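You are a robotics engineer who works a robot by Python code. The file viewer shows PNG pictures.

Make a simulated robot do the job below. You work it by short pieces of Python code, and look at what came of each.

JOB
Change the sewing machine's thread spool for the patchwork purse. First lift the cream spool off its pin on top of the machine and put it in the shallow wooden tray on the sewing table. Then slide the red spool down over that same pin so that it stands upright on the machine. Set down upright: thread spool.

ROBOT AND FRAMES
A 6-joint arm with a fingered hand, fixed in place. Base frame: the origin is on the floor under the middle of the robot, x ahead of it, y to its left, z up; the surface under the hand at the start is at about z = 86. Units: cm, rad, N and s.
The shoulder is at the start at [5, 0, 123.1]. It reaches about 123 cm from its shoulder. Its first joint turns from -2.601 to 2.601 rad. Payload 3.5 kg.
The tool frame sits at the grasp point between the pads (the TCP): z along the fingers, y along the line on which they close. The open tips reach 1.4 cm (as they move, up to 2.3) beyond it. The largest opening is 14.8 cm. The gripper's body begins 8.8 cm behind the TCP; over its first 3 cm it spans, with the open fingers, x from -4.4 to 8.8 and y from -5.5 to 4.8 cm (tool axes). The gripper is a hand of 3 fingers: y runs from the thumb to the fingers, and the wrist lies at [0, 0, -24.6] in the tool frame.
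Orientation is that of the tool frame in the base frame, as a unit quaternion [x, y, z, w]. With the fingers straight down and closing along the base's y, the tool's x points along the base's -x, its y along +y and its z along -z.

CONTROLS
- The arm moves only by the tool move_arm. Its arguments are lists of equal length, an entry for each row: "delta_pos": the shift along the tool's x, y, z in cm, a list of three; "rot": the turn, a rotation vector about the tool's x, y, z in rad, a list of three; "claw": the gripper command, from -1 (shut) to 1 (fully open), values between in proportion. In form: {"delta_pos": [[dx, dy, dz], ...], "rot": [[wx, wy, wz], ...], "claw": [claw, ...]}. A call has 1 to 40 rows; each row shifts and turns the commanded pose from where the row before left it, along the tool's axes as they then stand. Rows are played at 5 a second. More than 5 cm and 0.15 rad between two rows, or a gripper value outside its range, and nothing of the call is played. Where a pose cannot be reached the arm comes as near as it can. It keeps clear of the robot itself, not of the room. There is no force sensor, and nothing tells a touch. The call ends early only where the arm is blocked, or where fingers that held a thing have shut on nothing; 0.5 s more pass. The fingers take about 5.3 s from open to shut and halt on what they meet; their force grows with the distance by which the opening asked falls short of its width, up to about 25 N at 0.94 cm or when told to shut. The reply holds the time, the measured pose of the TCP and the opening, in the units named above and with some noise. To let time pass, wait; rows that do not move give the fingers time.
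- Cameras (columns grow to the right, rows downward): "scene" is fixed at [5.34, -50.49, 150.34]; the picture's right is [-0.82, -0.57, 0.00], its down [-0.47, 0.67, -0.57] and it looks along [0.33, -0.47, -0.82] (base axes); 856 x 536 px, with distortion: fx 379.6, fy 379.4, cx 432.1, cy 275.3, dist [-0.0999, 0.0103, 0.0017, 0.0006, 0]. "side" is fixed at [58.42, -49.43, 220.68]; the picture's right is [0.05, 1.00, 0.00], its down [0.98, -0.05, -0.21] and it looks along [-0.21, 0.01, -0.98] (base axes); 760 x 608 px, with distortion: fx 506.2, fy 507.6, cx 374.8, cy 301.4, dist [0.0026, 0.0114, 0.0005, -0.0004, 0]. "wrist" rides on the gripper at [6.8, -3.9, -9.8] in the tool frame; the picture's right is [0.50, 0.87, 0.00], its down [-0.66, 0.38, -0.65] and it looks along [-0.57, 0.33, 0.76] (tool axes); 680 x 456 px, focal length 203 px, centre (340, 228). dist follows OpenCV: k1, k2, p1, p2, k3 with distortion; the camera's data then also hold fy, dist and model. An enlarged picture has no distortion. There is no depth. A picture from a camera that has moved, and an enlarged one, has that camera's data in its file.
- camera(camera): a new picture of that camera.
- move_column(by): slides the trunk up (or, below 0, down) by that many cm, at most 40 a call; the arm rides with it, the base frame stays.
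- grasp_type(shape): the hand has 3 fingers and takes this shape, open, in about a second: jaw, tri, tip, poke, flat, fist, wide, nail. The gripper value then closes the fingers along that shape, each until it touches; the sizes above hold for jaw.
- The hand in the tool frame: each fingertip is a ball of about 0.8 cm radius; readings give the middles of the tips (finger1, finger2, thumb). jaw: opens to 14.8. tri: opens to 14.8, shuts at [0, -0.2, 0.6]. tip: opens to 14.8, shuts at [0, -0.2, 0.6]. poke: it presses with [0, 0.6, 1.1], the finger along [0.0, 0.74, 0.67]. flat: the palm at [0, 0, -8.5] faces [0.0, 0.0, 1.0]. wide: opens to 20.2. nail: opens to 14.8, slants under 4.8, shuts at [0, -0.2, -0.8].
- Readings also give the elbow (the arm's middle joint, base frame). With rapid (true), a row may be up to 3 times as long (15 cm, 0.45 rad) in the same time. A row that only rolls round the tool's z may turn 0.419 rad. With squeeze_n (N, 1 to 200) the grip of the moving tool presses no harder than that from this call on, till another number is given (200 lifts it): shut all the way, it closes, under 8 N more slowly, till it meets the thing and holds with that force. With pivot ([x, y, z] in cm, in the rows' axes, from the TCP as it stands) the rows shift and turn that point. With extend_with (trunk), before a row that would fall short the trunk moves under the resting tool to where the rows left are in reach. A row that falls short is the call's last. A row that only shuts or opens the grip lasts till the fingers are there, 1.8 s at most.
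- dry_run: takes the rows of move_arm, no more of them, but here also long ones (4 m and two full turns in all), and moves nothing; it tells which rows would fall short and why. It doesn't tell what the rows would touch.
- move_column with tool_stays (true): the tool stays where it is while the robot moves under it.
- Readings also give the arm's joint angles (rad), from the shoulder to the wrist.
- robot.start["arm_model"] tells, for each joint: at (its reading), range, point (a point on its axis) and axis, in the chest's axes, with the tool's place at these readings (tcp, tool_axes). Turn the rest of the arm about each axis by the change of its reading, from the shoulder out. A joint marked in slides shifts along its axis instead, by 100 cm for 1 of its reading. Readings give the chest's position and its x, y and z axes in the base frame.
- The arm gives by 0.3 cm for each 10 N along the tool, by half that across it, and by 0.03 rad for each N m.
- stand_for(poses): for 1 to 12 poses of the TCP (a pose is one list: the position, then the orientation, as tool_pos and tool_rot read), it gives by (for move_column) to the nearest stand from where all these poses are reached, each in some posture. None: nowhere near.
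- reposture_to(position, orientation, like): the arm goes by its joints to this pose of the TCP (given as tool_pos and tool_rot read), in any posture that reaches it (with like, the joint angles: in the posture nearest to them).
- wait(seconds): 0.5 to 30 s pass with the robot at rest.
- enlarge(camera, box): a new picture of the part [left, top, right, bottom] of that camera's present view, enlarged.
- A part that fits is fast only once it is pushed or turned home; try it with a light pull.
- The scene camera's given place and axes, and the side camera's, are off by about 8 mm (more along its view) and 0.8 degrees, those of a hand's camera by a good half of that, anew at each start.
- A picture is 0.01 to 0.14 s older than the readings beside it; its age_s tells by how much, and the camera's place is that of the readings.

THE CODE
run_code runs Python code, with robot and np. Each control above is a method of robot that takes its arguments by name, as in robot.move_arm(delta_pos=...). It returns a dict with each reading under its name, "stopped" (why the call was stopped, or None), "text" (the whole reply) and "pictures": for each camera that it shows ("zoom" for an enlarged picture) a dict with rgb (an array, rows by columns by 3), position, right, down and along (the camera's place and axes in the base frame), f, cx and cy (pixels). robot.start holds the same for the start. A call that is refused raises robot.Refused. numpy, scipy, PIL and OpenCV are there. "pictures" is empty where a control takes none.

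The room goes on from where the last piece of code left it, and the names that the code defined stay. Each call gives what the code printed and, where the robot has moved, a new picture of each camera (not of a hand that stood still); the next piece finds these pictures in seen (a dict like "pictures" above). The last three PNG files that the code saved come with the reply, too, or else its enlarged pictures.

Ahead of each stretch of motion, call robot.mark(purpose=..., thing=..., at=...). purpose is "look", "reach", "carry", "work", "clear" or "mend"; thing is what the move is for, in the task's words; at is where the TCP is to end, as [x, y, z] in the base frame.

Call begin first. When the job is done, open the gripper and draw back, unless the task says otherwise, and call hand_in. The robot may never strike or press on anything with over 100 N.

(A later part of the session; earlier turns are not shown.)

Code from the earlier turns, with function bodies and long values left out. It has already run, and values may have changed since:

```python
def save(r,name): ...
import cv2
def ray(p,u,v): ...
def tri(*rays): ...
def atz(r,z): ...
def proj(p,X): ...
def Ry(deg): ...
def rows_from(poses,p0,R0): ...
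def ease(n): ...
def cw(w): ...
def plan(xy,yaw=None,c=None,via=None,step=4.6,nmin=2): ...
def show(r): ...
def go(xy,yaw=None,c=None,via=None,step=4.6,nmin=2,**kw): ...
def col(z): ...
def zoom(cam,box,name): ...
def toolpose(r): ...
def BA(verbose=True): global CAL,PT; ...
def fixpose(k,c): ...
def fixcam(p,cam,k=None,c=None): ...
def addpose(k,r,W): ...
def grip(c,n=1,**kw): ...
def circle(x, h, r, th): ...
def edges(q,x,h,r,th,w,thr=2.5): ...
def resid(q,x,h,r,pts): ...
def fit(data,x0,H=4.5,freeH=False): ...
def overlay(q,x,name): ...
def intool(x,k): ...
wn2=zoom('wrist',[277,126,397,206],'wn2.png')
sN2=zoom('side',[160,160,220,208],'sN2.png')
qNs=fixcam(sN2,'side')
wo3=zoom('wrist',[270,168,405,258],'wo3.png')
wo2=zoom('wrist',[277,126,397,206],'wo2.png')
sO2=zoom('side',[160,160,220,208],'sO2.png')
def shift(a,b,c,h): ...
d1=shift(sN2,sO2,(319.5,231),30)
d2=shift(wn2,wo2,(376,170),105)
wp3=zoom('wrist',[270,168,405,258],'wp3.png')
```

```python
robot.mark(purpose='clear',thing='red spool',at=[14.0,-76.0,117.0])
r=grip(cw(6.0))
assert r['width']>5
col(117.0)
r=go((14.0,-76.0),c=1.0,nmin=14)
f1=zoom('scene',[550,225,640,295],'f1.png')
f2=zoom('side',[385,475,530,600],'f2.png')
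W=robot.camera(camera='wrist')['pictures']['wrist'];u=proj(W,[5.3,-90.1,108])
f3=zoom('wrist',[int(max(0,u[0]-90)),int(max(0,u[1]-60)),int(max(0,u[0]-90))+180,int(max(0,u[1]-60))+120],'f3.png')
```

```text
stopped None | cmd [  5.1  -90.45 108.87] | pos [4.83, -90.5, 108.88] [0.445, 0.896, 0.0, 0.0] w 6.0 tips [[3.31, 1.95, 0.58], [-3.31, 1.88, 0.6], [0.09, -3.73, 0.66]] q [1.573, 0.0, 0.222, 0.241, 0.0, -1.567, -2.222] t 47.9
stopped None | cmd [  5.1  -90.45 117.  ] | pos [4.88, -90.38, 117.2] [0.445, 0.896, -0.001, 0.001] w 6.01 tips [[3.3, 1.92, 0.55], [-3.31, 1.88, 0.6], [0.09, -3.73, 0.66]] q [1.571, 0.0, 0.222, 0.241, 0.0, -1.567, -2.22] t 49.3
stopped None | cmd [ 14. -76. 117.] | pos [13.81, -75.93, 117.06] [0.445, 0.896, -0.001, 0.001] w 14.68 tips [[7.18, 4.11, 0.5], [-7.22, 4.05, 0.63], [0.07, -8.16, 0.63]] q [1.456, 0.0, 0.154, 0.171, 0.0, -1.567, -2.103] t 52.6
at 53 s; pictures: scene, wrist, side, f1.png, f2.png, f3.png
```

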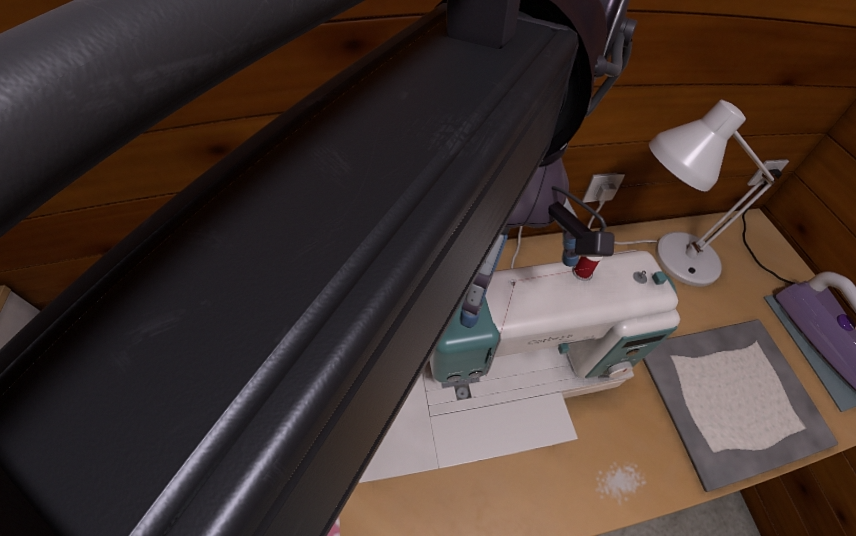

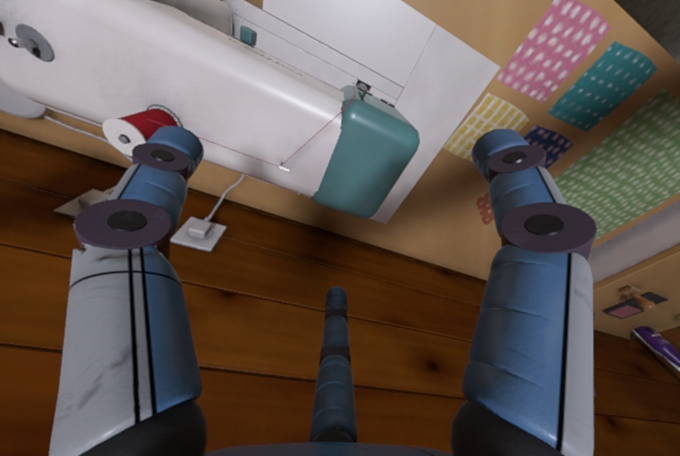

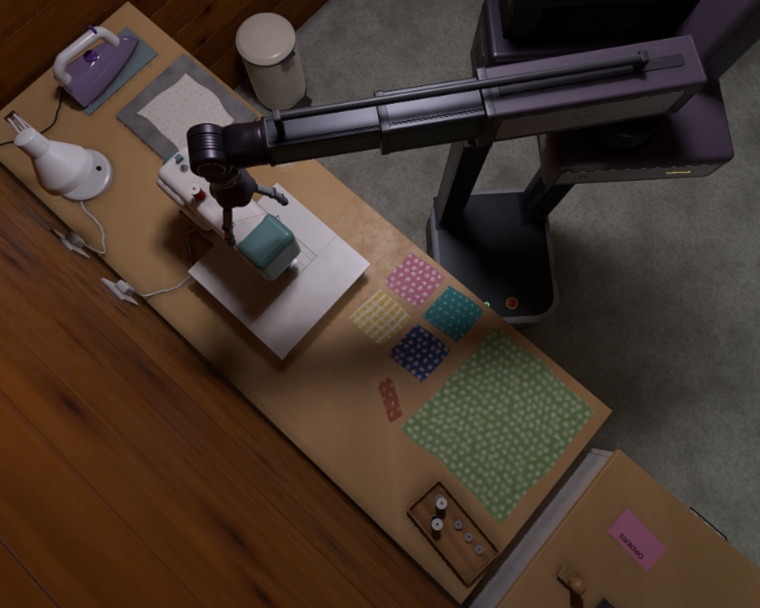

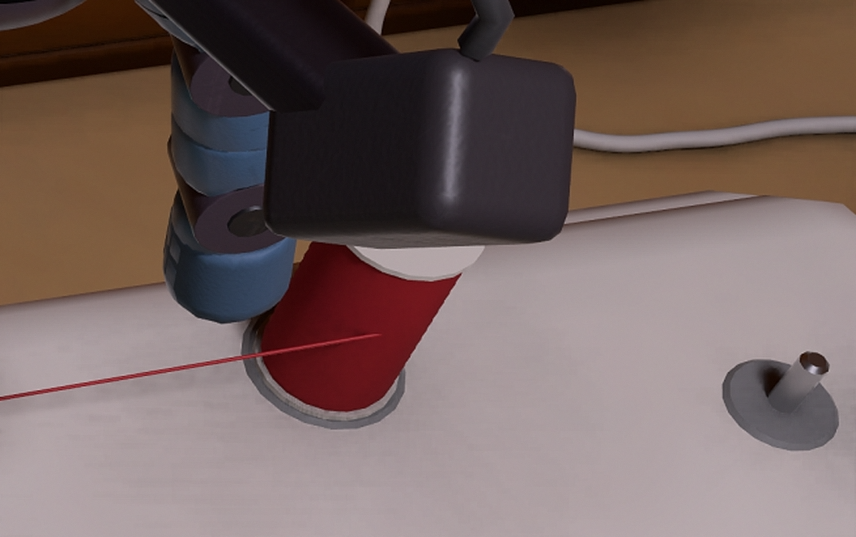

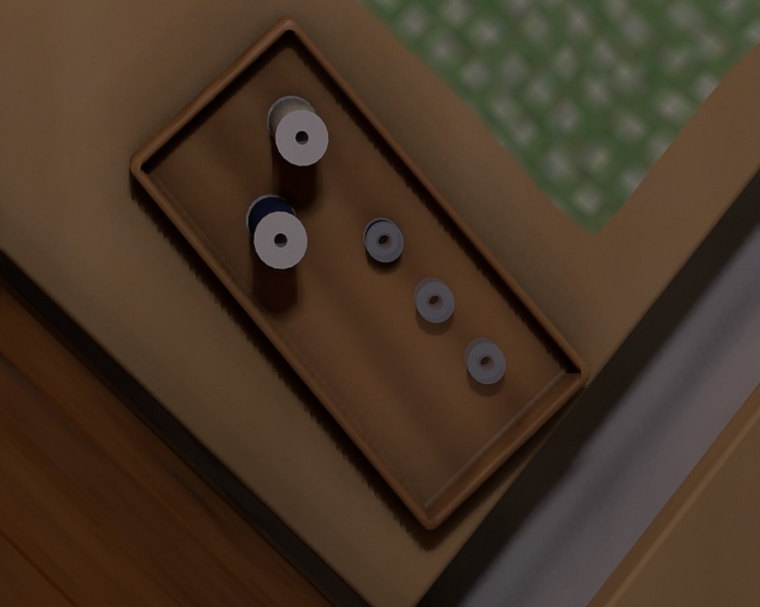

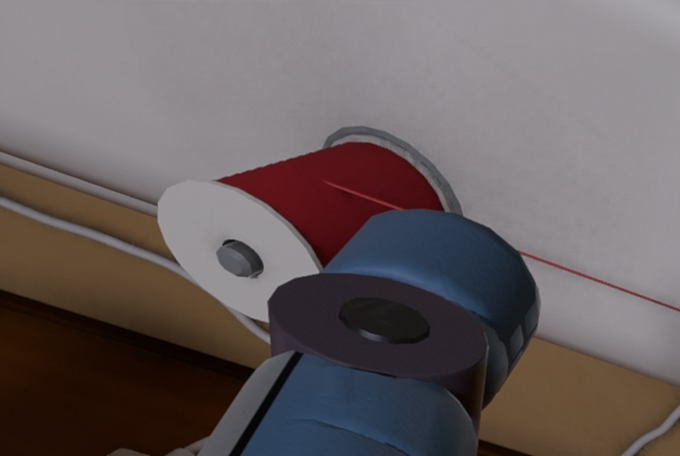

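Request:
hand_in()

```text
Handed in.
```

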